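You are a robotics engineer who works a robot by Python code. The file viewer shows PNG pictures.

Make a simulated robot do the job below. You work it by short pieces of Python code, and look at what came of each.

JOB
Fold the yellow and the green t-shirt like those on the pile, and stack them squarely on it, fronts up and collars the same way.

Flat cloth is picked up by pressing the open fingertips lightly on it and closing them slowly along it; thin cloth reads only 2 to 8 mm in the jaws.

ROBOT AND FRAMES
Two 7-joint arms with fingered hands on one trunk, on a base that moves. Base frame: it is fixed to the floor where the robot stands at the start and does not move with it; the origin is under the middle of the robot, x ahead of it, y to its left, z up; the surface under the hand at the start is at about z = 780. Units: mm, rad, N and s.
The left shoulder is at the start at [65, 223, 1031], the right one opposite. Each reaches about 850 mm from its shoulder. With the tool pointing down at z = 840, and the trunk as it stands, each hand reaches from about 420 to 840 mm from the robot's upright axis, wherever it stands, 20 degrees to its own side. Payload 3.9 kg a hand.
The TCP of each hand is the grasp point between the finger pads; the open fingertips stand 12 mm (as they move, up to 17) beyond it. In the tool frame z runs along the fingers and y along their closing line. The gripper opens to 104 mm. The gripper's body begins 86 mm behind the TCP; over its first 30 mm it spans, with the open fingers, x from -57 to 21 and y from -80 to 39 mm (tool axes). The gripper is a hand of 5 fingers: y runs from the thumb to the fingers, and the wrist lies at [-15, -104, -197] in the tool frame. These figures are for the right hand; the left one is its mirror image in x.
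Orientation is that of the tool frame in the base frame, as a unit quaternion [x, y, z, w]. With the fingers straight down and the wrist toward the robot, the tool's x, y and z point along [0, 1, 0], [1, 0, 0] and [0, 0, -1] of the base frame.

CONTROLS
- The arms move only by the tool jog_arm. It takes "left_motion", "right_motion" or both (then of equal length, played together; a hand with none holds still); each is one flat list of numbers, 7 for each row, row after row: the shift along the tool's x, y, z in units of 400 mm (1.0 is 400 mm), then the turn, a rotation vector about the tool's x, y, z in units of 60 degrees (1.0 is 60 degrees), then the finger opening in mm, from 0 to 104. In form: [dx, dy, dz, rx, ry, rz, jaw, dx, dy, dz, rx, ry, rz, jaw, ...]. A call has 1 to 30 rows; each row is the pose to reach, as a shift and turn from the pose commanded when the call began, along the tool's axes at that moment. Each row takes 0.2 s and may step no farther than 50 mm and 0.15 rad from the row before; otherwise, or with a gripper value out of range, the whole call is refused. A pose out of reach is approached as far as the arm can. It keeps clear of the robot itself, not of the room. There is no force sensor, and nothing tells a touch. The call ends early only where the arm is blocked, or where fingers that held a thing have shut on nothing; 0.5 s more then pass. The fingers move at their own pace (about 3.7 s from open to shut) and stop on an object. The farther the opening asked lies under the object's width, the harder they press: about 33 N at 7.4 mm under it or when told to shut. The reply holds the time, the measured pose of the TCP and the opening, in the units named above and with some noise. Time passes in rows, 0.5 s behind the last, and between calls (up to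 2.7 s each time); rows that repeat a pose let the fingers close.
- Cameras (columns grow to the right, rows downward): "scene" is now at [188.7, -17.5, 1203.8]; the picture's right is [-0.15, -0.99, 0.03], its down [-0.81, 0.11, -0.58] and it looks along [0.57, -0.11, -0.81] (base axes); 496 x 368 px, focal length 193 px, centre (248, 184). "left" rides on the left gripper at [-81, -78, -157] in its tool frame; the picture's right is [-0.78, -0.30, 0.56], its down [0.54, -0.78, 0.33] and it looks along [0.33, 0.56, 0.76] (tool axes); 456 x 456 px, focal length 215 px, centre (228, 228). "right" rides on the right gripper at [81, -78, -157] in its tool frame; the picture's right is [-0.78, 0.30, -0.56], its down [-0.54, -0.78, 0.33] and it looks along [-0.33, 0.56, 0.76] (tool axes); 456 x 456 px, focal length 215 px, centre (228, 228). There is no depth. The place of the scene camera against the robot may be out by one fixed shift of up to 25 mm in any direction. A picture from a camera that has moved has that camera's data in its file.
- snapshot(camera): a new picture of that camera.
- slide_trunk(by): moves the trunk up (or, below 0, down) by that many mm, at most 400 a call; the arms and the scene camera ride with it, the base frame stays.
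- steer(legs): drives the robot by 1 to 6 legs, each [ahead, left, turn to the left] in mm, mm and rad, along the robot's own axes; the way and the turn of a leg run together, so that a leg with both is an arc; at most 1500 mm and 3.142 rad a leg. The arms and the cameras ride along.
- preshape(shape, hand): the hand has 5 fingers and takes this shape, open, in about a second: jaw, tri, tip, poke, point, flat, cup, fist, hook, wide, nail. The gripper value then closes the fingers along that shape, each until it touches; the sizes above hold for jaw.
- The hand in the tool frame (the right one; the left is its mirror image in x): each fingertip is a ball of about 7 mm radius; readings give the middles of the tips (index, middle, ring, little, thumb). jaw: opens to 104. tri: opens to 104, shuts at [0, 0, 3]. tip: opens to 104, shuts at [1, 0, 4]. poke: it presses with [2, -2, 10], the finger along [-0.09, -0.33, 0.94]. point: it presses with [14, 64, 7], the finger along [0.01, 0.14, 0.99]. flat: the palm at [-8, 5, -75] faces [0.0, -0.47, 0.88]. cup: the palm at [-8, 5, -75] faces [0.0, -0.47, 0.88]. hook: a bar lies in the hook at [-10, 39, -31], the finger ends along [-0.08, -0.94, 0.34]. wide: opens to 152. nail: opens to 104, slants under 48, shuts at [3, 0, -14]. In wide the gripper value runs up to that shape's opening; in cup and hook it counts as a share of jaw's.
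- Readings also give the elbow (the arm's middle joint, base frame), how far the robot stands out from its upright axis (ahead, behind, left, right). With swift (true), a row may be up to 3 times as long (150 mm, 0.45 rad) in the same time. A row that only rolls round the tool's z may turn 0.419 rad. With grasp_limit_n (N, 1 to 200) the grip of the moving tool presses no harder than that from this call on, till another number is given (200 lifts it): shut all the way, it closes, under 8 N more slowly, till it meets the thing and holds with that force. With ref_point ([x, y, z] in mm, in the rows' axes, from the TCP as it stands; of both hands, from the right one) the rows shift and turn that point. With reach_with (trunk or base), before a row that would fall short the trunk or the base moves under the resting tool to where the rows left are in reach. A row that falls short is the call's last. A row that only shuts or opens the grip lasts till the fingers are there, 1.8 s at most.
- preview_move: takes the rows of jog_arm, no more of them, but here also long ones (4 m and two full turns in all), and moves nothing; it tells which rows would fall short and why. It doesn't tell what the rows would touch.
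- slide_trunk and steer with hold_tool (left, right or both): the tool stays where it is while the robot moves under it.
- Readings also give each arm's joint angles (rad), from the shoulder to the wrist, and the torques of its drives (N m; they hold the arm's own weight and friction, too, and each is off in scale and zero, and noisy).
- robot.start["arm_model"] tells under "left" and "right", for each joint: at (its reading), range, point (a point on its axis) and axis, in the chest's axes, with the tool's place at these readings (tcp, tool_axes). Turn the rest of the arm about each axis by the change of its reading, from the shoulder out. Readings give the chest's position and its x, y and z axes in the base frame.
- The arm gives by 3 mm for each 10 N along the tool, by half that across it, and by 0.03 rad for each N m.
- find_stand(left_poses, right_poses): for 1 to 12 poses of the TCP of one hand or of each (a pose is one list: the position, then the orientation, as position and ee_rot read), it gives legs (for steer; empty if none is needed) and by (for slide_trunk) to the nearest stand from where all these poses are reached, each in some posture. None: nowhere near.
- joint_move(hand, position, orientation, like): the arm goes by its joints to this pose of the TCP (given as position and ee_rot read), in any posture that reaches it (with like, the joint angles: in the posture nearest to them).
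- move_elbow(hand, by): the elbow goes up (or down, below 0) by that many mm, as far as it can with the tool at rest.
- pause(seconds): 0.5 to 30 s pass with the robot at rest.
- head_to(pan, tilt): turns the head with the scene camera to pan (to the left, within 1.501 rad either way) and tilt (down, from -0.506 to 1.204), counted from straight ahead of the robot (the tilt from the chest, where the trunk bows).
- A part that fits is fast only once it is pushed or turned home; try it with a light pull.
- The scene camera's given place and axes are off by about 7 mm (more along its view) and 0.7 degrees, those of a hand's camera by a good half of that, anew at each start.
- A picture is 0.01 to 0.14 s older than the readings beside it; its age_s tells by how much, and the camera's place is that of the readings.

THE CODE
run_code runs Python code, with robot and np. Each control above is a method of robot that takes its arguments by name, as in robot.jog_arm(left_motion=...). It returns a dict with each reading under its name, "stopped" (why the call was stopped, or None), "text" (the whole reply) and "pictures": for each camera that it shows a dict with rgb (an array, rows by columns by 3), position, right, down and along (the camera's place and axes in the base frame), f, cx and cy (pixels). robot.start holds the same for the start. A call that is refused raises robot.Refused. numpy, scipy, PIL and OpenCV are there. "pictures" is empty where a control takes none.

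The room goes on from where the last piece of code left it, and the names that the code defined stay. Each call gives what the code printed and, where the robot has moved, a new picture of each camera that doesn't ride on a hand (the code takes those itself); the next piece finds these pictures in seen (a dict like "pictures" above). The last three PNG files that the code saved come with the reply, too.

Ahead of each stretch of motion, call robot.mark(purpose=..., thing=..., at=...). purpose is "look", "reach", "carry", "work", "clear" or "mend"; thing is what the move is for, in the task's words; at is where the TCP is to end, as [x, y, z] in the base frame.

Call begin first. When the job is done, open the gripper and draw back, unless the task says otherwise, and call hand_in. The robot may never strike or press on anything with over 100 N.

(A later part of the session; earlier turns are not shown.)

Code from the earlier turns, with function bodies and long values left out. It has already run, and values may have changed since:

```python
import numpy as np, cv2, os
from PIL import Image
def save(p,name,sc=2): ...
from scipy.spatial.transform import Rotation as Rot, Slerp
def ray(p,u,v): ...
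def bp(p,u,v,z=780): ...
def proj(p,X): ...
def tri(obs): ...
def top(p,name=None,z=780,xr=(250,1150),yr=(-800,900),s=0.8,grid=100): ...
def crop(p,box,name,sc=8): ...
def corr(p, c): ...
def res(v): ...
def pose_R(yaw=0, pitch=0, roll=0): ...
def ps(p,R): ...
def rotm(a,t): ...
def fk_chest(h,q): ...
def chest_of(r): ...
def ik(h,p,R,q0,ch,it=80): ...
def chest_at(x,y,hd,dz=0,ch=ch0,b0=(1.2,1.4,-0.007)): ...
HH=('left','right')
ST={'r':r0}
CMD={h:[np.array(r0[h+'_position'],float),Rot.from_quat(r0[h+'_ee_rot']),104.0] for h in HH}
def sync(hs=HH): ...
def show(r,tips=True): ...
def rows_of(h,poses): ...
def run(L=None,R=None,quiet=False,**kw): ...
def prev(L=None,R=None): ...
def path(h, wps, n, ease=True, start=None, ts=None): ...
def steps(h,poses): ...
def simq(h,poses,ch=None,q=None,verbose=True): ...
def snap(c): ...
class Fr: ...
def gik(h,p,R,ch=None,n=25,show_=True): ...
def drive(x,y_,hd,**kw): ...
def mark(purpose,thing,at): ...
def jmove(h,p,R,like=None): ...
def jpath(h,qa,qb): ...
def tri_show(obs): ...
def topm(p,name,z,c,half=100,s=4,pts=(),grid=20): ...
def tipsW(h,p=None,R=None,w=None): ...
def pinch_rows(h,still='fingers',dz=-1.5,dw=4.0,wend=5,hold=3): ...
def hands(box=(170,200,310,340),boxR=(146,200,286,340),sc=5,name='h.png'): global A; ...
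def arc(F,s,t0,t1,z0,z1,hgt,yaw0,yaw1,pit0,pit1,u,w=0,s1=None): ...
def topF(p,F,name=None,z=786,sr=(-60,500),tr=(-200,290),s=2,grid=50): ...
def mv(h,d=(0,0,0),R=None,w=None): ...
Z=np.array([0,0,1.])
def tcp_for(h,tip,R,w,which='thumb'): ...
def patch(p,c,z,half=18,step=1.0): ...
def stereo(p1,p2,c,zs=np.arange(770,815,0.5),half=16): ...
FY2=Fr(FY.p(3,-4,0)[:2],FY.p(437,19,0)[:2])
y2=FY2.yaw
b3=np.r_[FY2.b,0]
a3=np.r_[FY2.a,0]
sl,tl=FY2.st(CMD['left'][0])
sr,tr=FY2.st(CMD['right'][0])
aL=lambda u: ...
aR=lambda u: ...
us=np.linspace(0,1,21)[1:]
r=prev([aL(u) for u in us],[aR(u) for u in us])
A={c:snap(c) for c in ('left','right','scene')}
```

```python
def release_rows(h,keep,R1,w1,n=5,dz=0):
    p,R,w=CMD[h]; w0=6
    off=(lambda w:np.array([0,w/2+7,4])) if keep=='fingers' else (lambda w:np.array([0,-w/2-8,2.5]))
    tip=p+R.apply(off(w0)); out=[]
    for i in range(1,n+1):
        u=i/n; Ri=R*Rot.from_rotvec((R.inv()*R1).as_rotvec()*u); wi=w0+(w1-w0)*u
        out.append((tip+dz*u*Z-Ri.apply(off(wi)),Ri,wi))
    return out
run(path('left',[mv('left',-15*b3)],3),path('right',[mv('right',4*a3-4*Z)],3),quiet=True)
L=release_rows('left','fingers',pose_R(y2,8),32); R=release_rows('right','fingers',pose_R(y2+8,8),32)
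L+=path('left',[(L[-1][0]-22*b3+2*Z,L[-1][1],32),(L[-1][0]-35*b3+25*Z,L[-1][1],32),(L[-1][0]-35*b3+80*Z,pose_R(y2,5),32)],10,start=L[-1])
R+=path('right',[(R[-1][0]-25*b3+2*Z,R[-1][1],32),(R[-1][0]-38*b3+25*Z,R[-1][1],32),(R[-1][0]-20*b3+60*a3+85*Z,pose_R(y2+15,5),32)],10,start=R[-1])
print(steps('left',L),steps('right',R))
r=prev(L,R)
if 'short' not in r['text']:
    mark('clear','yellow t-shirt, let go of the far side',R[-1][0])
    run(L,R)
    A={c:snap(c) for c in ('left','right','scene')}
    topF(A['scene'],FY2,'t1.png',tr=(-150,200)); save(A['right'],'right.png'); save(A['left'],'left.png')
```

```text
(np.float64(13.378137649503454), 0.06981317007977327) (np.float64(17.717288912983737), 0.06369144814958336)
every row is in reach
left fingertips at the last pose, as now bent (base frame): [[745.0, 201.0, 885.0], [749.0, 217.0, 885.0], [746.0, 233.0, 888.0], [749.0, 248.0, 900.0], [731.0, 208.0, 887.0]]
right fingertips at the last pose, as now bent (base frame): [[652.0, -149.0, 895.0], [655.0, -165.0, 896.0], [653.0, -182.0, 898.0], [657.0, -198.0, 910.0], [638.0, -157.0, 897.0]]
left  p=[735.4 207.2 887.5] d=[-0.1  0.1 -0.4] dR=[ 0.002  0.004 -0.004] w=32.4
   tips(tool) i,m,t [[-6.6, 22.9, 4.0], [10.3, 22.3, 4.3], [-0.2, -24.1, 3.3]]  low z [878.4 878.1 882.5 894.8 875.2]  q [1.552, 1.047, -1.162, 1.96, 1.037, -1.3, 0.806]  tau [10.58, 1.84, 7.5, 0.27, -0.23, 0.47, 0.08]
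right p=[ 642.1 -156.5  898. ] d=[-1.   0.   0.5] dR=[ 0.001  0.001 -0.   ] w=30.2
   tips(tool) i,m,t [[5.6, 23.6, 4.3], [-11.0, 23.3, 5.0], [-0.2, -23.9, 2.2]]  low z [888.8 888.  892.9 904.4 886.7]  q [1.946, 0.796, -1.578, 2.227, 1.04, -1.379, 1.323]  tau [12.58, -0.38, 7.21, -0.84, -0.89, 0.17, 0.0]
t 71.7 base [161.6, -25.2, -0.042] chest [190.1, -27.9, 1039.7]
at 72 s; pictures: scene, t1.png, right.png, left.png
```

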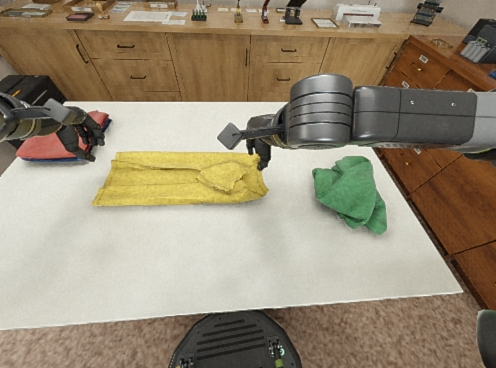

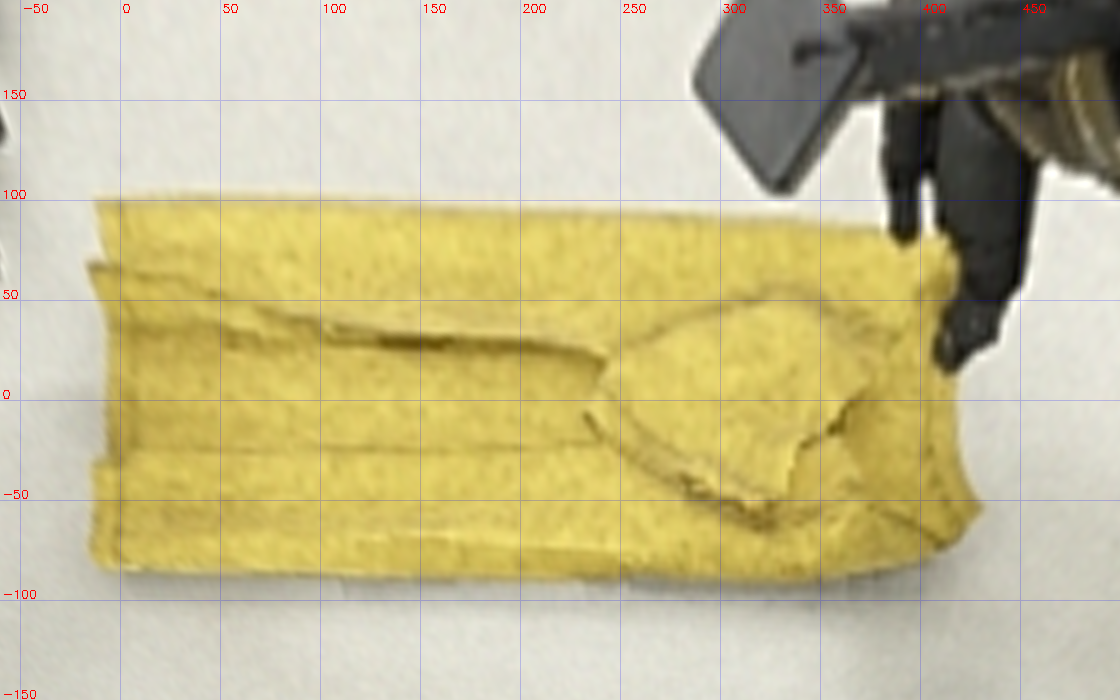

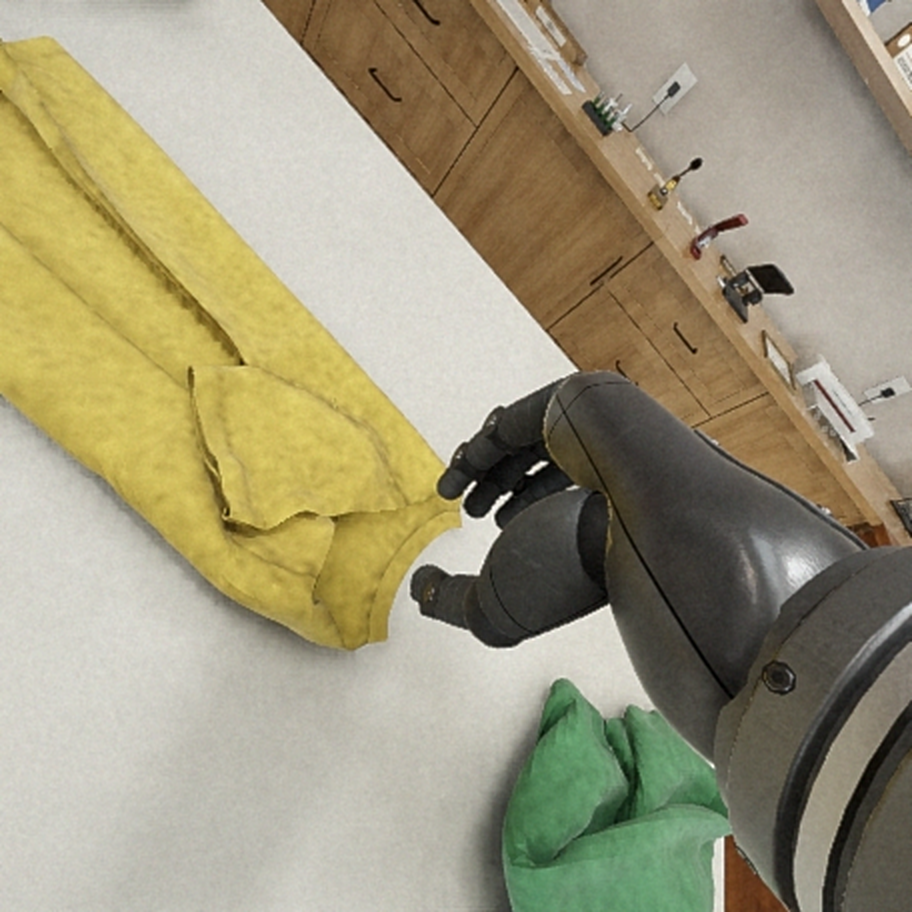

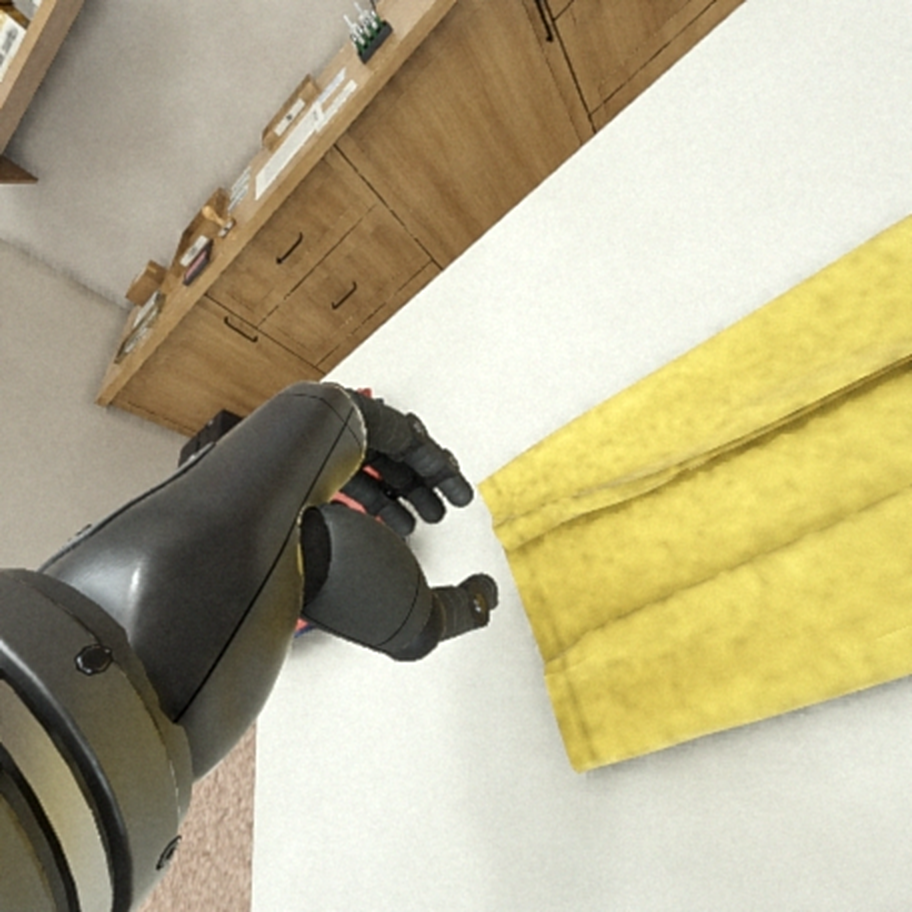

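```python
for x in (940,970,1000,1030,1060,1090):
    t=robot.preview_move(left_motion=rows_of('left',[([x,195,830],pose_R(0),32)]))['text']; print(x,t.split('\n')[0][:260])
def evalstand(st,PL,PR,dz=0,q0=None):
    ch=chest_at(*st,dz); o=[]
    for h,PP in (('left',PL),('right',PR)):
        q=ST['r'][h+'_joint angles']
        for p,R in PP:
            q,e,er,m,el=ik(h,p,R,q,ch); o.append('%s %d/%.2f'%(h[0],e+er*200,m))
    print(st,o)
hemL=(FY2.p(2,-62,795),pose_R(y2+90-25)); hemR=(FY2.p(2,75,795),pose_R(y2+90+25))
colL=(FY2.p(405,-60,800),pose_R(y2+90-30,15)); colR=(FY2.p(405,62,800),pose_R(y2+90+30,15))
for st in [(160,-25,0.3),(170,50,0.3),(170,50,0.5),(180,130,0.3),(180,130,0.5)]: evalstand(st,[hemL],[hemR])
for st in [(160,-25,0.3),(150,-120,0.3),(140,-200,0.3),(140,-200,0.5),(130,-300,0.3),(130,-300,0.5)]: evalstand(st,[colL],[colR])
```

```text
940 every row is in reach
970 every row is in reach
1000 left hand would fall short: row 1 (row 1: the arm is stretched; short by 27.0 mm and 0.017 rad; the last pose is in reach with the trunk moved by -100.0 mm; with reach_with the robot looks for a place from which the rows are in reach)
1030 left hand would fall short: row 1 (row 1: the arm is stretched; short by 56.0 mm and 0.017 rad; no clear posture reaches the last pose from here; it does with the base 100.0 mm ahead and 0.0 to the left and the trunk moved by -150.0; with reach_with the robot 
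1060 left hand would fall short: row 1 (row 1: the arm is stretched; short by 86.0 mm and 0.035 rad; no clear posture reaches the last pose from here; it does with the base 100.0 mm ahead and 0.0 to the left and the trunk moved by -150.0; with reach_with the robot 
1090 left hand would fall short: row 1 (row 1: the arm is stretched; short by 115.0 mm and 0.052 rad; no clear posture reaches the last pose from here; it does with the base 200.0 mm ahead and 0.0 to the left; with reach_with the robot looks for a place from which 
(160, -25, 0.3) ['l 0/0.36', 'r 28/0.04']
(170, 50, 0.3) ['l 0/0.34', 'r 0/0.51']
(170, 50, 0.5) ['l 0/0.31', 'r 0/0.65']
(180, 130, 0.3) ['l 0/0.32', 'r 0/0.60']
(180, 130, 0.5) ['l 0/0.11', 'r 0/0.66']
(160, -25, 0.3) ['l 286/0.00', 'r 0/0.38']
(150, -120, 0.3) ['l 103/0.00', 'r 0/0.47']
(140, -200, 0.3) ['l 0/0.05', 'r 0/0.51']
(140, -200, 0.5) ['l 86/0.00', 'r 0/0.57']
(130, -300, 0.3) ['l 0/0.21', 'r 0/0.55']
(130, -300, 0.5) ['l 0/0.14', 'r 0/0.61']
at 72 s; pictures: scene
```

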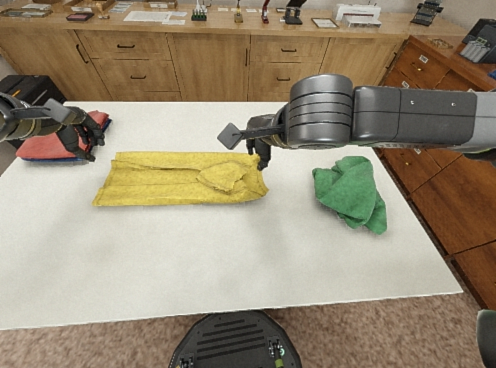

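```python
def edge_d(x,y_): return (375-x)*0.993+(42+y_)*0.12
def stand(y_,hd,d=214): return (375-(d-(42+y_)*0.12)/0.993,y_,hd)
def camsep(L,R): return np.linalg.norm((L[0]+L[1].apply([-81,-78,-157]))-(R[0]+R[1].apply([81,-78,-157]))).round()
sp=31
hemL=(FY2.p(-1,-64,793),pose_R(y2+90-sp,-4)); hemR=(FY2.p(-1,74,793),pose_R(y2+90+sp,-4))
endL=(FY2.p(392,-70,815),pose_R(y2+90-sp,15)); endR=(FY2.p(392,72,815),pose_R(y2+90+sp,15))
colL=(FY2.p(412,-62,797),pose_R(y2+90-38,10)); colR=(FY2.p(412,62,797),pose_R(y2+90+38,10))
print(camsep(hemL,hemR),camsep(endL,endR),camsep(colL,colR))
for y0 in (-20,10,40):
  for hd in (0.2,0.3,0.4,0.5):
    s0=stand(y0,hd); s1=(s0[0]+280*FY2.a[0],s0[1]+280*FY2.a[1],hd)
    evalstand(tuple(np.round(s0,2)),[hemL],[hemR]); evalstand(tuple(np.round(s1,2)),[endL,colL],[endR,colR])
```

```text
68.0 123.0 124.0
(np.float64(162.15), np.float64(-20.0), np.float64(0.2)) ['l 0/0.39', 'r 61/0.00']
(np.float64(126.78), np.float64(-297.76), np.float64(0.2)) ['l 0/0.22', 'l 0/0.27', 'r 0/0.28', 'r 0/0.35']
(np.float64(162.15), np.float64(-20.0), np.float64(0.3)) ['l 0/0.42', 'r 36/0.06']
(np.float64(126.78), np.float64(-297.76), np.float64(0.3)) ['l 0/0.23', 'l 0/0.28', 'r 0/0.50', 'r 0/0.44']
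(np.float64(162.15), np.float64(-20.0), np.float64(0.4)) ['l 0/0.44', 'r 17/0.30']
(np.float64(126.78), np.float64(-297.76), np.float64(0.4)) ['l 0/0.23', 'l 0/0.29', 'r 0/0.53', 'r 0/0.48']
(np.float64(162.15), np.float64(-20.0), np.float64(0.5)) ['l 0/0.46', 'r 0/0.43']
(np.float64(126.78), np.float64(-297.76), np.float64(0.5)) ['l 0/0.18', 'l 0/0.21', 'r 0/0.56', 'r 0/0.51']
(np.float64(165.78), np.float64(10.0), np.float64(0.2)) ['l 0/0.38', 'r 42/0.00']
(np.float64(130.4), np.float64(-267.76), np.float64(0.2)) ['l 0/0.22', 'l 0/0.26', 'r 0/0.45', 'r 0/0.40']
(np.float64(165.78), np.float64(10.0), np.float64(0.3)) ['l 0/0.40', 'r 21/0.30']
(np.float64(130.4), np.float64(-267.76), np.float64(0.3)) ['l 0/0.22', 'l 0/0.27', 'r 0/0.49', 'r 0/0.44']
(np.float64(165.78), np.float64(10.0), np.float64(0.4)) ['l 0/0.43', 'r 0/0.33']
(np.float64(130.4), np.float64(-267.76), np.float64(0.4)) ['l 0/0.19', 'l 0/0.22', 'r 0/0.53', 'r 0/0.48']
(np.float64(165.78), np.float64(10.0), np.float64(0.5)) ['l 0/0.44', 'r 0/0.58']
(np.float64(130.4), np.float64(-267.76), np.float64(0.5)) ['l 0/0.10', 'l 0/0.13', 'r 0/0.56', 'r 0/0.51']
(np.float64(169.4), np.float64(40.0), np.float64(0.2)) ['l 0/0.37', 'r 27/0.26']
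(np.float64(134.03), np.float64(-237.76), np.float64(0.2)) ['l 0/0.21', 'l 0/0.25', 'r 0/0.45', 'r 0/0.40']
(np.float64(169.4), np.float64(40.0), np.float64(0.3)) ['l 0/0.40', 'r 0/0.09']
(np.float64(134.03), np.float64(-237.76), np.float64(0.3)) ['l 0/0.20', 'l 0/0.23', 'r 0/0.49', 'r 0/0.44']
(np.float64(169.4), np.float64(40.0), np.float64(0.4)) ['l 0/0.41', 'r 0/0.56']
(np.float64(134.03), np.float64(-237.76), np.float64(0.4)) ['l 0/0.11', 'l 0/0.14', 'r 0/0.52', 'r 0/0.47']
(np.float64(169.4), np.float64(40.0), np.float64(0.5)) ['l 0/0.40', 'r 0/0.59']
(np.float64(134.03), np.float64(-237.76), np.float64(0.5)) ['l 0/0.02', 'l 0/0.04', 'r 0/0.55', 'r 0/0.50']
at 72 s; pictures: none, as the robot has not moved
```

```python
RLh=pose_R(y2+90-sp,-4,-5); RRh=pose_R(y2+90+sp,-4,5)
mark('reach','yellow t-shirt, hem corners',FY2.p(-1,-64,795))
drive(167,20,0.46)
hL=(FY2.p(-1,-64,835),RLh,28); hR=(FY2.p(-1,74,835),RRh,28); print(camsep(hL,hR))
L=path('left',[hL],16); R=path('right',[hR],16); print(steps('left',L),steps('right',R))
print(min(camsep(a,b) for a,b in zip(L,R)))
r=prev(L,R)
if 'short' not in r['text']:
    run(L,R)
    A={c:snap(c) for c in ('left','right','scene')}
    ims=[]
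    for h in HH:
        im=topF(A[h],FY2,None,z=787,sr=(-60,120),tr=(-120,130),s=3.5,grid=20)
        for hh in HH:
            for q in tipsW(hh):
                s_,t_=FY2.st(q); cv2.circle(im,(int((s_+60)*3.5),int((130-t_)*3.5)),24,(255,0,255),1)
        ims.append(im)
    Image.fromarray(np.hstack(ims)).save('t1.png')
```

```text
left  p=[557.7 499.  888. ] d=[0. 0. 0.] dR=[0. 0. 0.] w=32.4
right p=[650.9 136.3 898.3] d=[0. 0. 0.] dR=[0. 0. 0.] w=30.2
t 73.6 base [168.7, 19.8, 0.466] chest [193.0, 30.9, 1039.7]
92.0
(np.float64(22.71403561895282), 0.04342572936953321) (np.float64(14.491230573905446), 0.1058965062661619)
88.0
every row is in reach
left fingertips at the last pose, as now bent (base frame): [[688.0, 250.0, 829.0], [675.0, 260.0, 828.0], [663.0, 271.0, 830.0], [651.0, 284.0, 841.0], [654.0, 216.0, 833.0]]
right fingertips at the last pose, as now bent (base frame): [[791.0, 236.0, 830.0], [807.0, 243.0, 828.0], [822.0, 250.0, 831.0], [835.0, 259.0, 841.0], [816.0, 196.0, 833.0]]
left  p=[669.4 236.  834.7] d=[ 0.3  1.3 -0.3] dR=[0.003 0.001 0.002] w=29.4
   tips(tool) i,m,t [[-4.8, 21.3, 3.9], [12.2, 21.6, 4.3], [0.1, -21.2, 2.8]]  low z [822.8 820.9 823.9 834.5 826.4]  q [1.651, 0.162, -1.417, 1.627, 0.876, -1.792, 1.812]  tau [12.88, 0.61, 6.46, 1.14, -0.35, -0.07, -0.15]
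right p=[805.7 218.3 834.8] d=[-0.3  1.  -0.2] dR=[0.001 0.003 0.   ] w=28.5
   tips(tool) i,m,t [[6.2, 21.0, 4.1], [-10.5, 22.1, 4.4], [-0.5, -21.1, 2.9]]  low z [822.9 821.  823.5 834.5 826.3]  q [1.731, 0.204, -1.395, 0.517, 1.974, -1.492, -1.189]  tau [20.12, 0.46, 4.82, 1.1, 0.59, 0.11, 0.06]
t 77.8 base [168.7, 19.8, 0.466] chest [194.9, 31.1, 1039.3]
at 78 s; pictures: scene, t1.png
```

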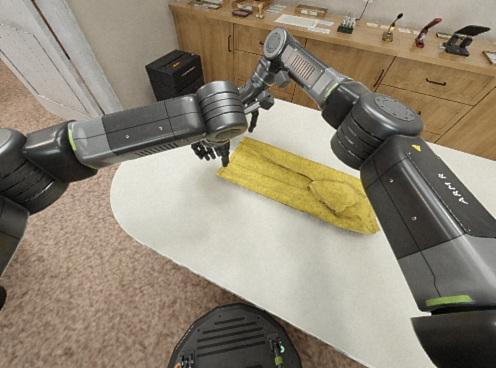

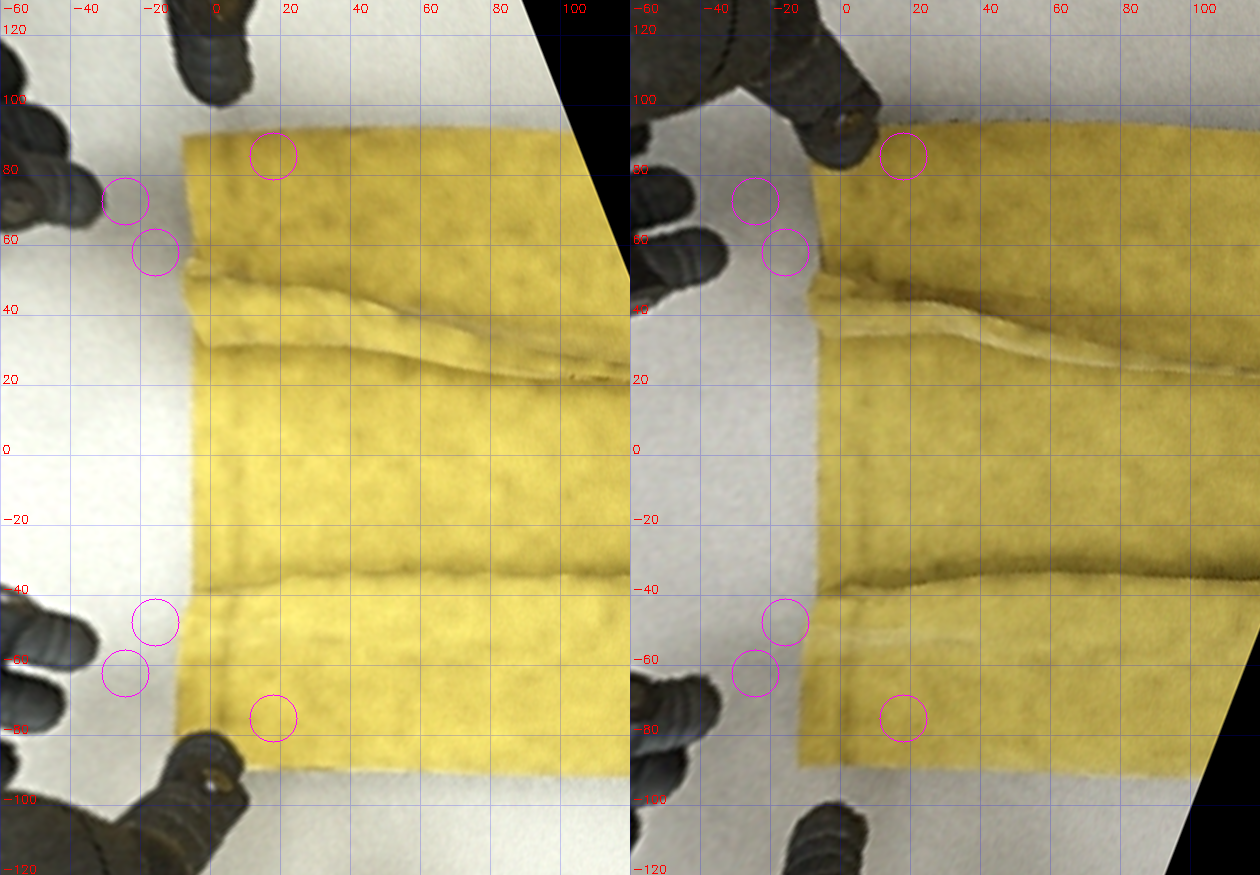

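```python
gL=(FY2.p(2,-63,795.2),RLh,34); gR=(FY2.p(3,68,795.2),RRh,34); print(camsep(gL,gR))
L=path('left',[gL],5); R=path('right',[gR],5)
r=prev(L,R)
if 'short' not in r['text']:
    run(L,R)
    run(pinch_rows('left','thumb',dz=-0.8,wend=6,dw=4.3),pinch_rows('right','thumb',dz=-0.8,wend=6,dw=4.3),grasp_limit_n=10); hands()
```

```text
85.0
every row is in reach
left fingertips at the last pose, as now bent (base frame): [[687.0, 245.0, 790.0], [674.0, 255.0, 788.0], [662.0, 266.0, 791.0], [650.0, 279.0, 801.0], [656.0, 215.0, 793.0]]
right fingertips at the last pose, as now bent (base frame): [[785.0, 231.0, 790.0], [801.0, 239.0, 788.0], [815.0, 246.0, 791.0], [829.0, 255.0, 802.0], [808.0, 194.0, 793.0]]
left  p=[669.9 233.  794.6] d=[ 0.2  1.4 -0.6] dR=[ 0.003  0.001 -0.   ] w=34.4
   tips(tool) i,m,t [[-5.5, 23.6, 4.0], [11.0, 24.2, 3.7], [0.8, -23.8, 3.0]]  low z [782.5 781.3 784.1 793.8 786.2]  q [1.581, 0.159, -1.461, 1.616, 0.81, -1.745, 1.833]  tau [12.13, -0.63, 6.46, 0.52, -0.35, -0.07, -0.08]
right p=[799.4 214.5 794.9] d=[-0.1  0.4 -0.3] dR=[ 0.001  0.003 -0.002] w=32.9
   tips(tool) i,m,t [[6.4, 23.7, 4.4], [-10.8, 24.0, 4.4], [-0.1, -25.1, 2.1]]  low z [782.5 781.  783.8 793.6 787.5]  q [1.656, 0.248, -1.386, 0.609, 1.946, -1.424, -1.178]  tau [19.33, 0.3, 5.01, 1.09, 0.57, 0.11, -0.02]
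t 79.3 base [168.7, 19.8, 0.466] chest [194.9, 31.0, 1039.4]
left  p=[660.9 222.  793.5] d=[-0.1  1.4 -0.9] dR=[ 0.003  0.001 -0.   ] w=9.7
   tips(tool) i,m,t [[-5.9, 10.9, 3.4], [11.6, 11.2, 3.1], [-0.8, -3.5, -0.6]]  low z [782.9 781.7 783.6 794.4 787.4]  q [1.573, 0.147, -1.461, 1.648, 0.806, -1.773, 1.866]  tau [11.94, 0.04, 6.85, 0.93, -0.36, -0.08, -0.04]
right p=[804.6 202.2 794.2] d=[-0.6  0.9 -0.2] dR=[ 0.001  0.003 -0.002] w=9.7
   tips(tool) i,m,t [[6.7, 10.9, 3.4], [-11.8, 10.3, 3.6], [1.0, -5.5, -0.3]]  low z [783.7 781.9 784.  794.8 788. ]  q [1.651, 0.276, -1.377, 0.625, 1.943, -1.433, -1.189]  tau [19.63, -0.18, 5.06, 0.99, 0.52, 0.05, 0.0]
t 82.3 base [168.7, 19.8, 0.466] chest [194.7, 30.9, 1039.3]
at 82 s; pictures: scene, h.png
```

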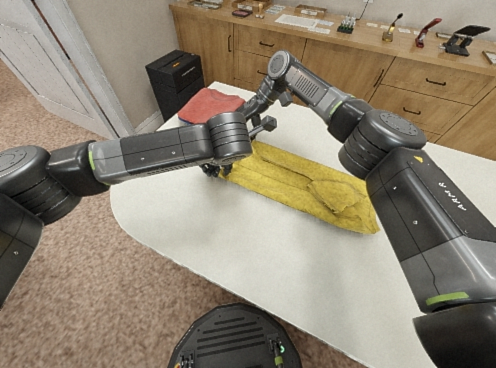

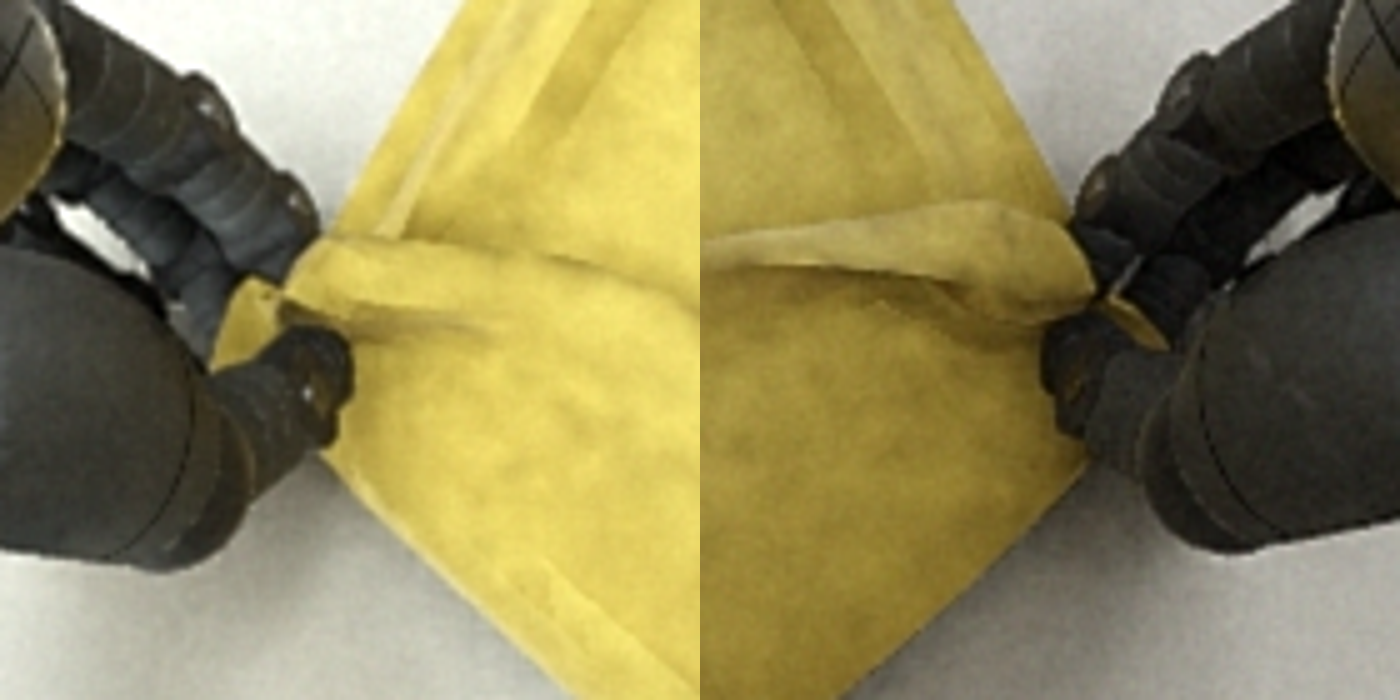

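```python
print(FY2.st(CMD['left'][0]),FY2.st(CMD['right'][0]))
mark('work','yellow t-shirt, fold the hem up to the shoulders',FY2.p(392,-70,815))
run(path('left',[mv('left',8*a3+45*Z)],5),path('right',[mv('right',8*a3+45*Z)],5)); hands()
for c in HH: save(A[c],c+'.png')
```

```text
[ 14.  -70.2] [15.  75.2]
left  p=[659.8 213.7 838.1] d=[-0.2  1.  -1.3] dR=[ 0.003  0.001 -0.   ] w=6.1
   tips(tool) i,m,t [[-6.5, 9.8, 4.7], [11.2, 10.5, 2.9], [-0.9, -4.0, 1.4]]  low z [826.3 826.6 828.2 839.2 830.1]  q [1.716, 0.131, -1.492, 1.651, 0.955, -1.777, 1.906]  tau [11.95, 0.29, 7.5, 0.52, -0.41, -0.24, -0.04]
right p=[804.3 193.7 839.3] d=[ 0.1  0.4 -0.1] dR=[ 0.001  0.003 -0.002] w=9.8
   tips(tool) i,m,t [[6.7, 10.9, 3.4], [-11.8, 10.3, 3.6], [1.0, -5.5, -0.3]]  low z [828.8 827.  829.1 839.9 833.1]  q [1.728, 0.318, -1.415, 0.682, 1.998, -1.473, -1.14]  tau [19.85, -0.47, 5.09, 0.44, 0.63, 0.02, 0.01]
t 83.9 base [168.7, 19.8, 0.466] chest [194.4, 30.6, 1040.6]
at 84 s; pictures: scene, h.png, left.png, right.png
```

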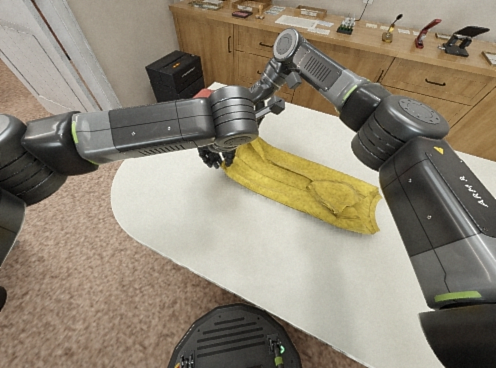

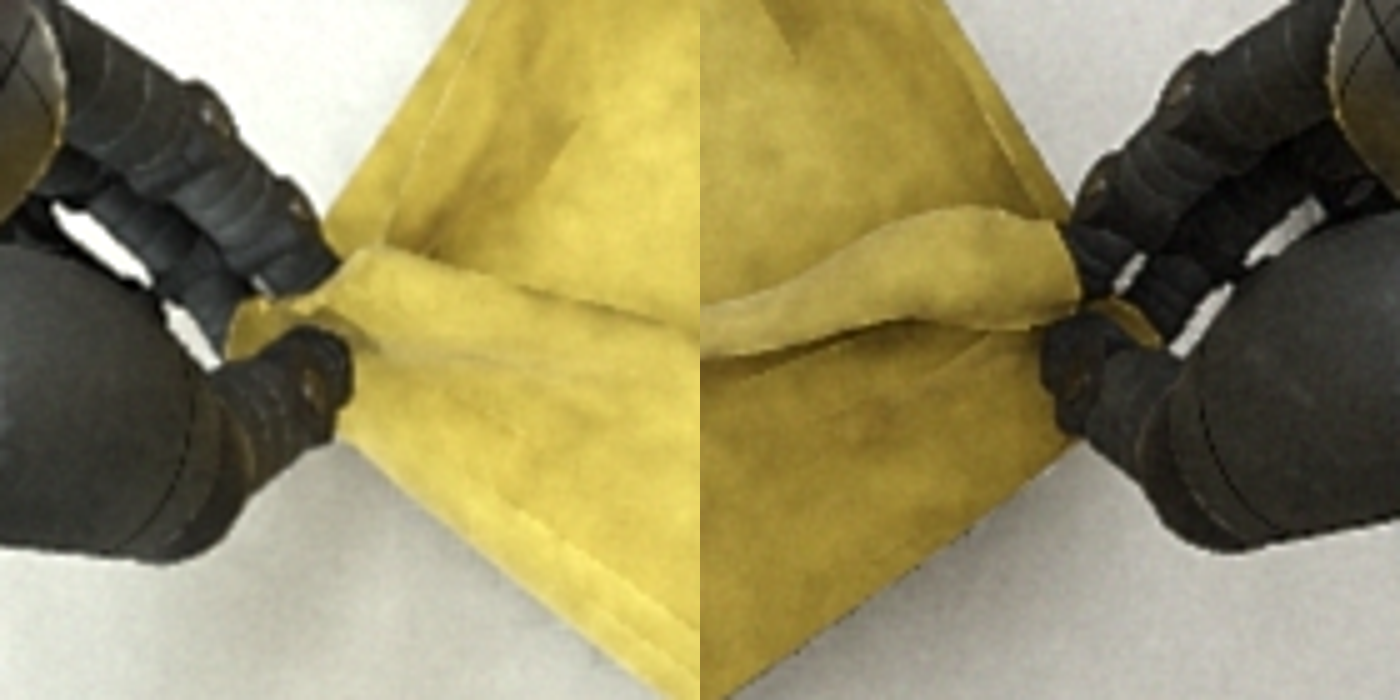

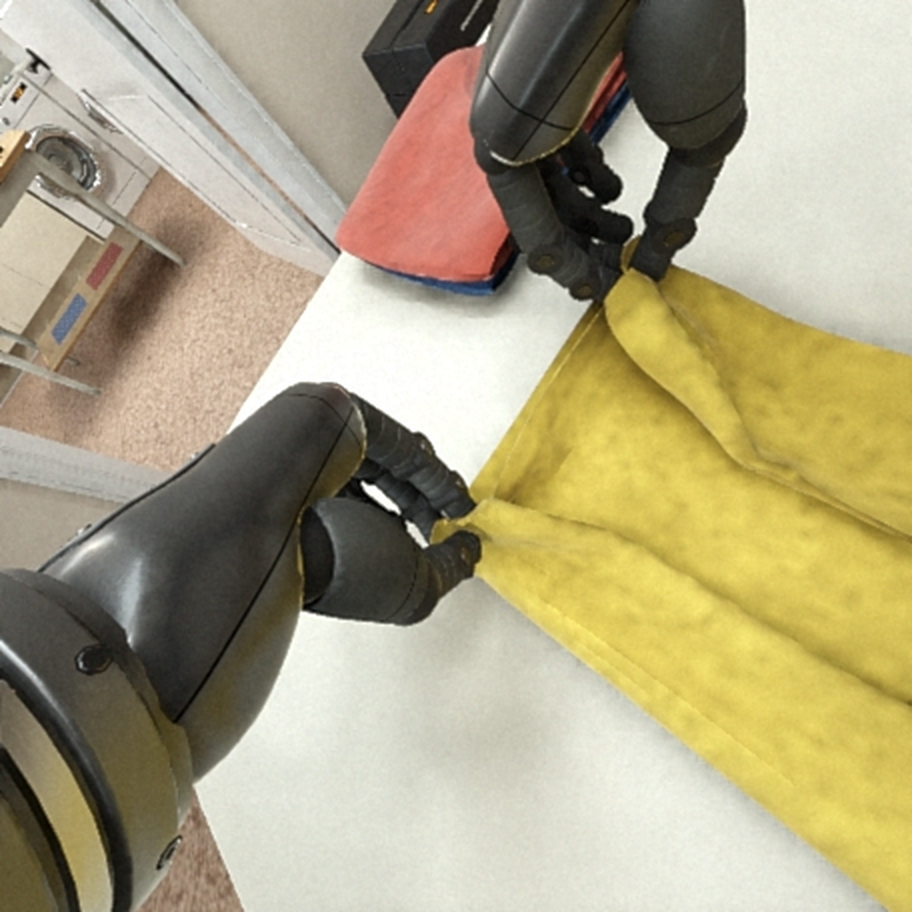

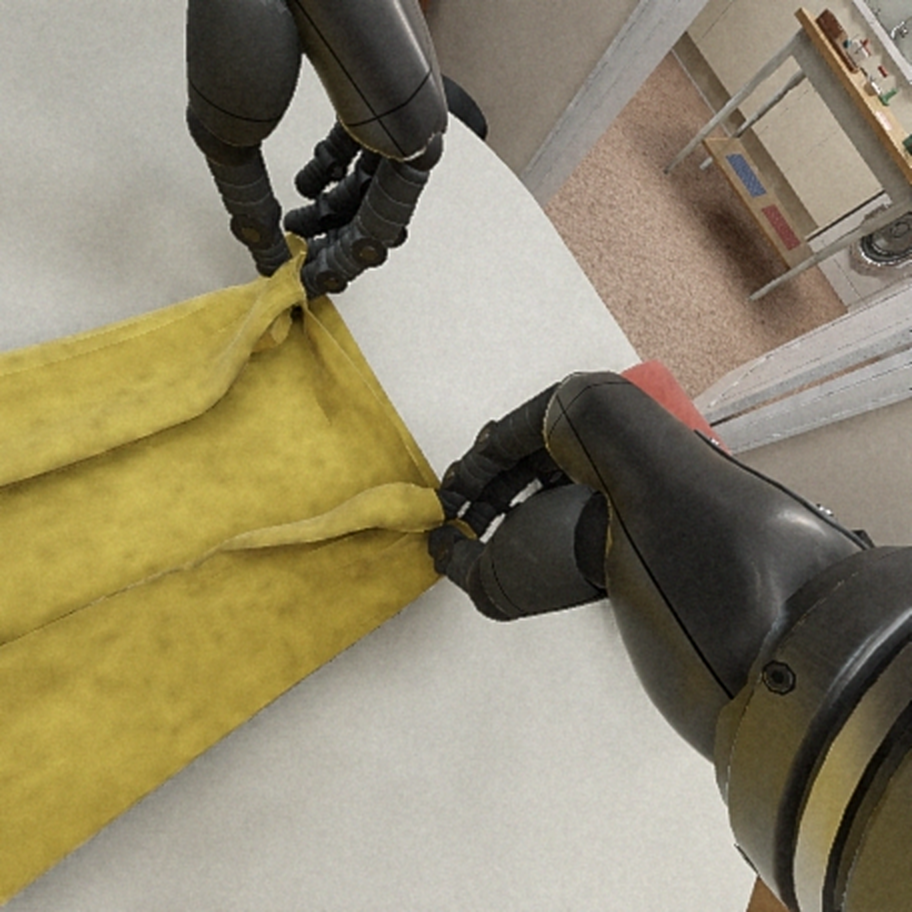

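```python
L=path('left',[(FY2.p(36,-70.2,875),pose_R(y2+90-sp,0,-4),0),(FY2.p(64,-70.2,908),pose_R(y2+90-sp,4,-3),0)],7)
R=path('right',[(FY2.p(37,75.2,875),pose_R(y2+90+sp,0,4),0),(FY2.p(65,75.2,908),pose_R(y2+90+sp,4,3),0)],7)
r=prev(L,R)
if 'short' not in r['text']:
    run(L,R,quiet=True)
    bx,by,bh=ST['r']['robot x, y, heading']
    drive(bx+270*FY2.a[0],by+270*FY2.a[1],bh)
    print(FY2.st(CMD['left'][0]),FY2.st(CMD['right'][0]))
    A={c:snap(c) for c in ('left','right','scene')}
    for c in HH: save(A[c],c+'.png')
    save(A['scene'],'scene.png',3)
```

```text
every row is in reach
left fingertips at the last pose, as now bent (base frame): [[666.0, 176.0, 904.0], [652.0, 187.0, 904.0], [637.0, 193.0, 906.0], [625.0, 205.0, 918.0], [653.0, 168.0, 906.0]]
right fingertips at the last pose, as now bent (base frame): [[789.0, 159.0, 906.0], [805.0, 166.0, 905.0], [821.0, 170.0, 907.0], [835.0, 177.0, 918.0], [800.0, 147.0, 907.0]]
left  p=[622.6 -92.9 907.1] d=[0. 0. 0.] dR=[0. 0. 0.] w=5.9
right p=[ 766.2 -112.3  907.4] d=[0. 0. 0.] dR=[0. 0. 0.] w=9.7
t 89.1 base [135.5, -244.5, 0.464] chest [162.3, -234.6, 1039.8]
[329.9 -68.7] [331.   76.2]
at 89 s; pictures: scene, left.png, right.png, scene.png
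```

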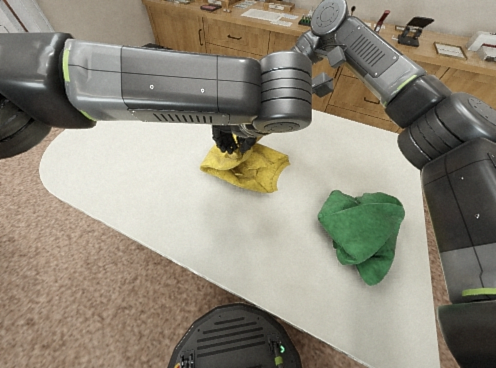

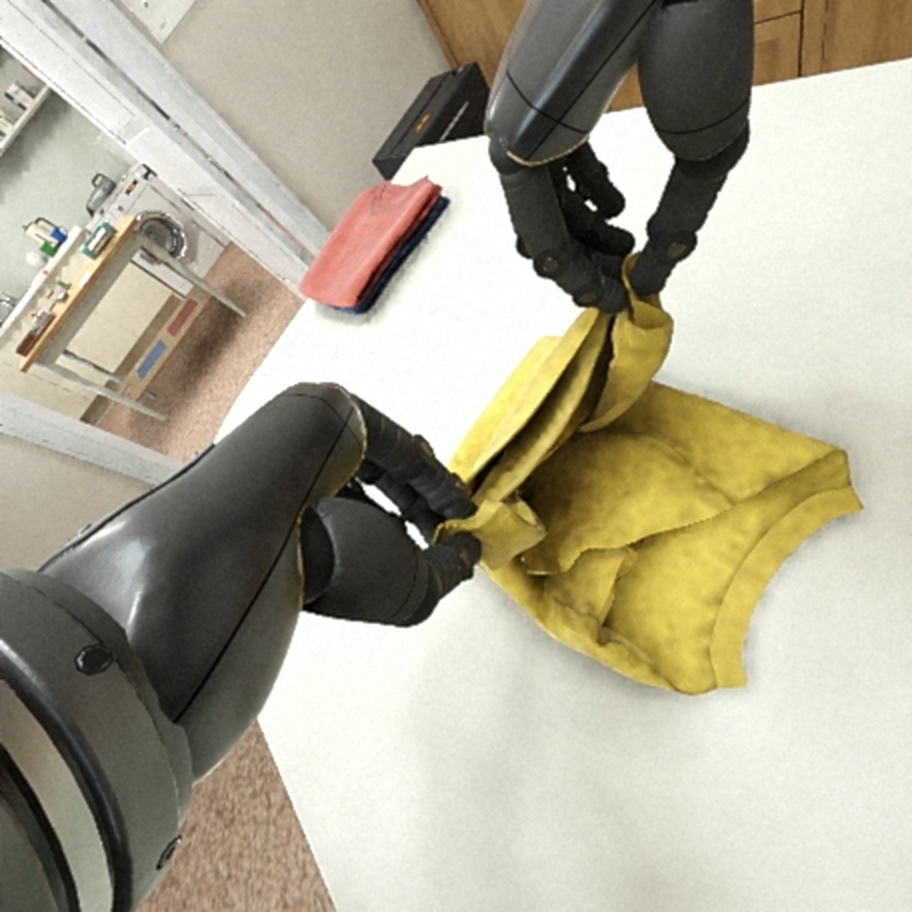

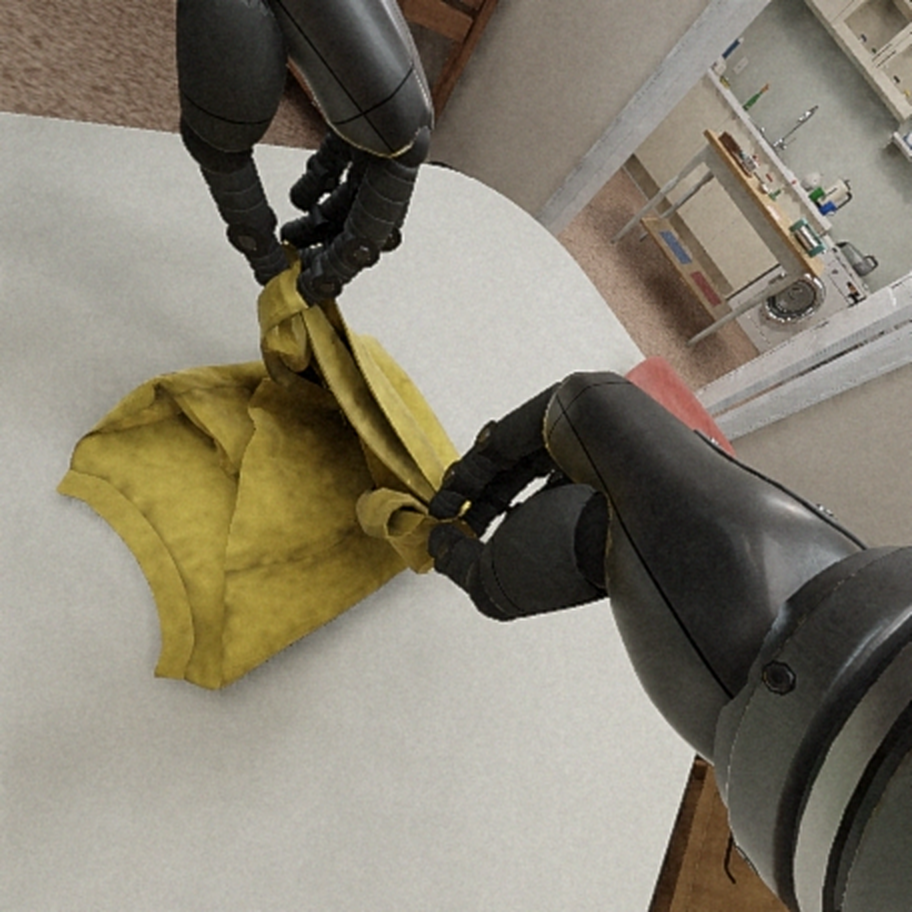

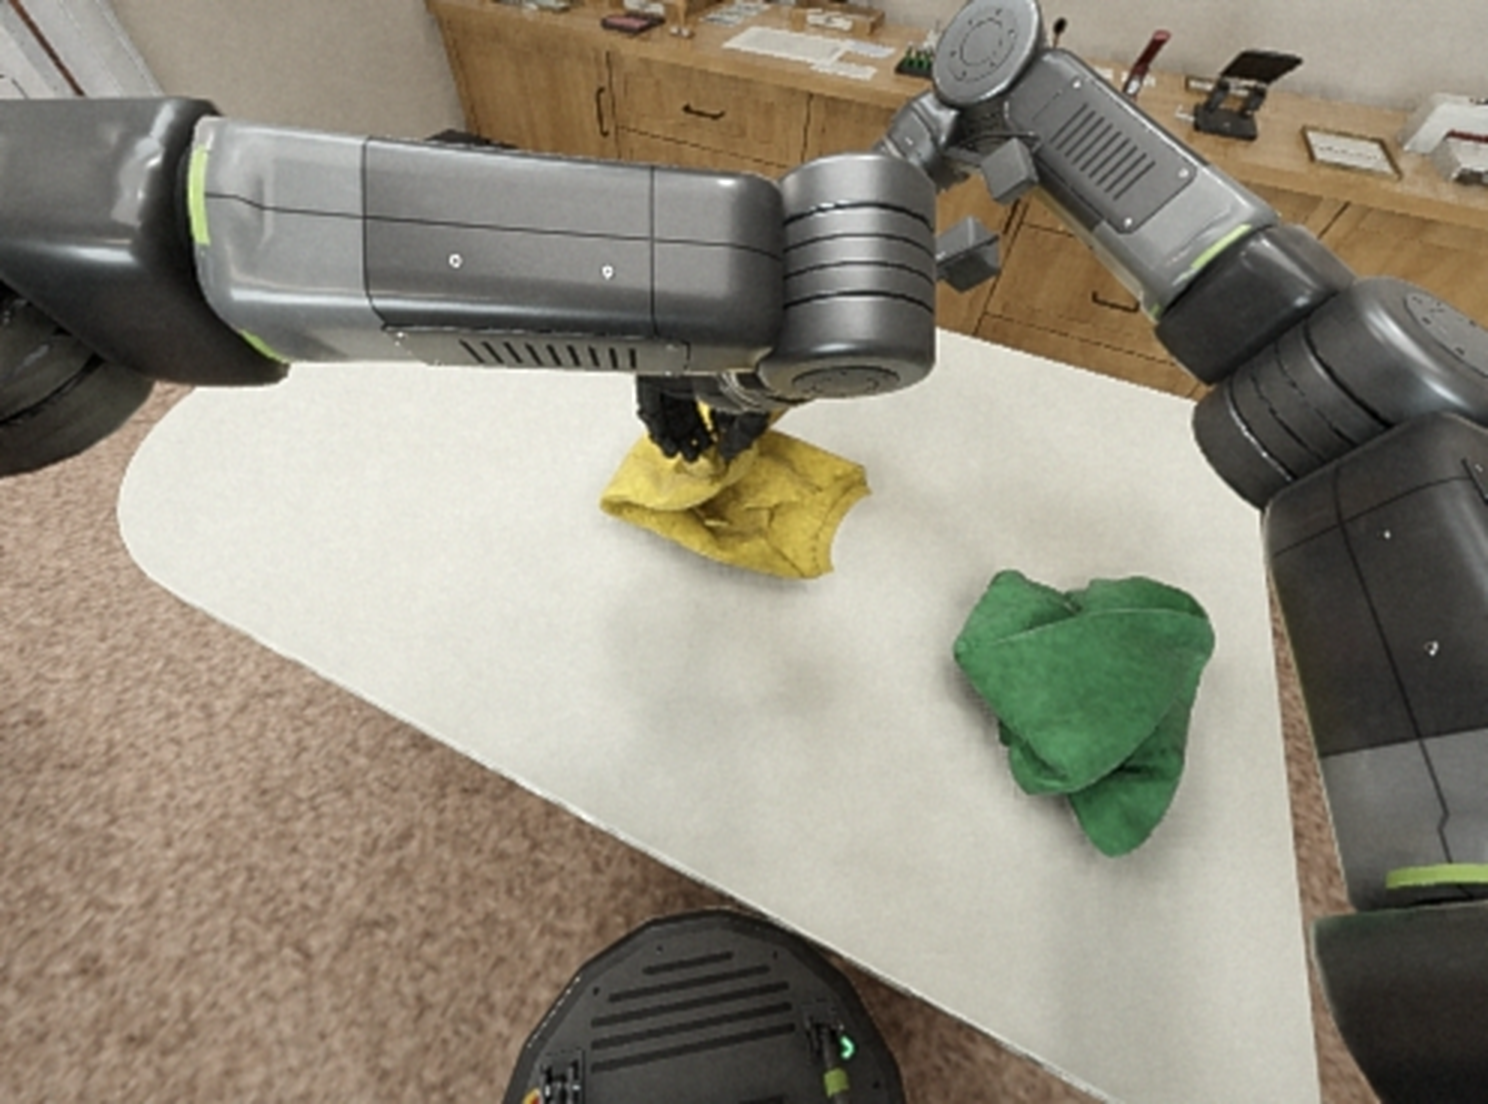

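```python
def three(F,z=787,sr=(170,470),tr=(-130,130),s=1.7,cams=('scene','left','right'),name='t1.png',grid=50,fresh=True,tips=False):
    global A
    if fresh: A={c:snap(c) for c in cams}
    ims=[]
    for c in cams:
        im=topF(A[c],F,None,z=z,sr=sr,tr=tr,s=s,grid=grid)
        if tips:
            for hh in HH:
                for q in tipsW(hh):
                    s_,t_=F.st(q); cv2.circle(im,(int((s_-sr[0])*s),int((tr[1]-t_)*s)),int(7*s),(255,0,255),1)
        ims.append(im)
    Image.fromarray(np.hstack(ims)).save(name)
three(FY2,z=784,fresh=False,name='t0.png')
L=path('left',[(FY2.p(365,-70,865),pose_R(y2+90-sp,10,-2),0),(FY2.p(385,-71,826),pose_R(y2+90-sp,16,0),0)],7)
R=path('right',[(FY2.p(366,75,865),pose_R(y2+90+sp,10,2),0),(FY2.p(386,74,826),pose_R(y2+90+sp,16,0),0)],7)
r=prev(L,R)
if 'short' not in r['text']:
    run(L,R); three(FY2,z=795); crop(A['scene'],(180,120,310,210),'c1.png',9)
```

```text
every row is in reach
left fingertips at the last pose, as now bent (base frame): [[624.0, -144.0, 825.0], [611.0, -134.0, 826.0], [595.0, -127.0, 828.0], [582.0, -118.0, 840.0], [611.0, -151.0, 824.0]]
right fingertips at the last pose, as now bent (base frame): [[747.0, -160.0, 826.0], [763.0, -153.0, 826.0], [779.0, -150.0, 828.0], [793.0, -145.0, 840.0], [758.0, -172.0, 825.0]]
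left  p=[ 613.  -148.2  826.3] d=[-0.4 -0.9  0.3] dR=[-0.003 -0.004  0.001] w=5.9
   tips(tool) i,m,t [[-6.0, 9.4, 3.4], [9.8, 9.6, 2.6], [0.3, -3.8, 0.7]]  low z [818.7 819.4 820.5 832.6 817.6]  q [1.803, -0.264, -1.744, 1.564, 0.874, -1.969, 2.176]  tau [10.28, 0.62, 6.45, -0.26, -0.43, -0.48, 0.0]
right p=[ 756.7 -167.2  826.2] d=[-0.4 -0.6  0.2] dR=[0.001 0.001 0.001] w=9.7
   tips(tool) i,m,t [[6.7, 10.9, 3.4], [-11.8, 10.3, 3.6], [0.8, -4.2, -0.5]]  low z [819.  818.6 820.9 833.2 818.5]  q [1.482, 0.775, -1.199, 1.15, 2.192, -1.319, -1.279]  tau [16.41, 1.64, 6.92, 1.23, 0.82, 0.08, 0.02]
t 91.1 base [135.5, -244.5, 0.464] chest [161.8, -236.1, 1040.4]
at 91 s; pictures: scene, t0.png, t1.png, c1.png
```

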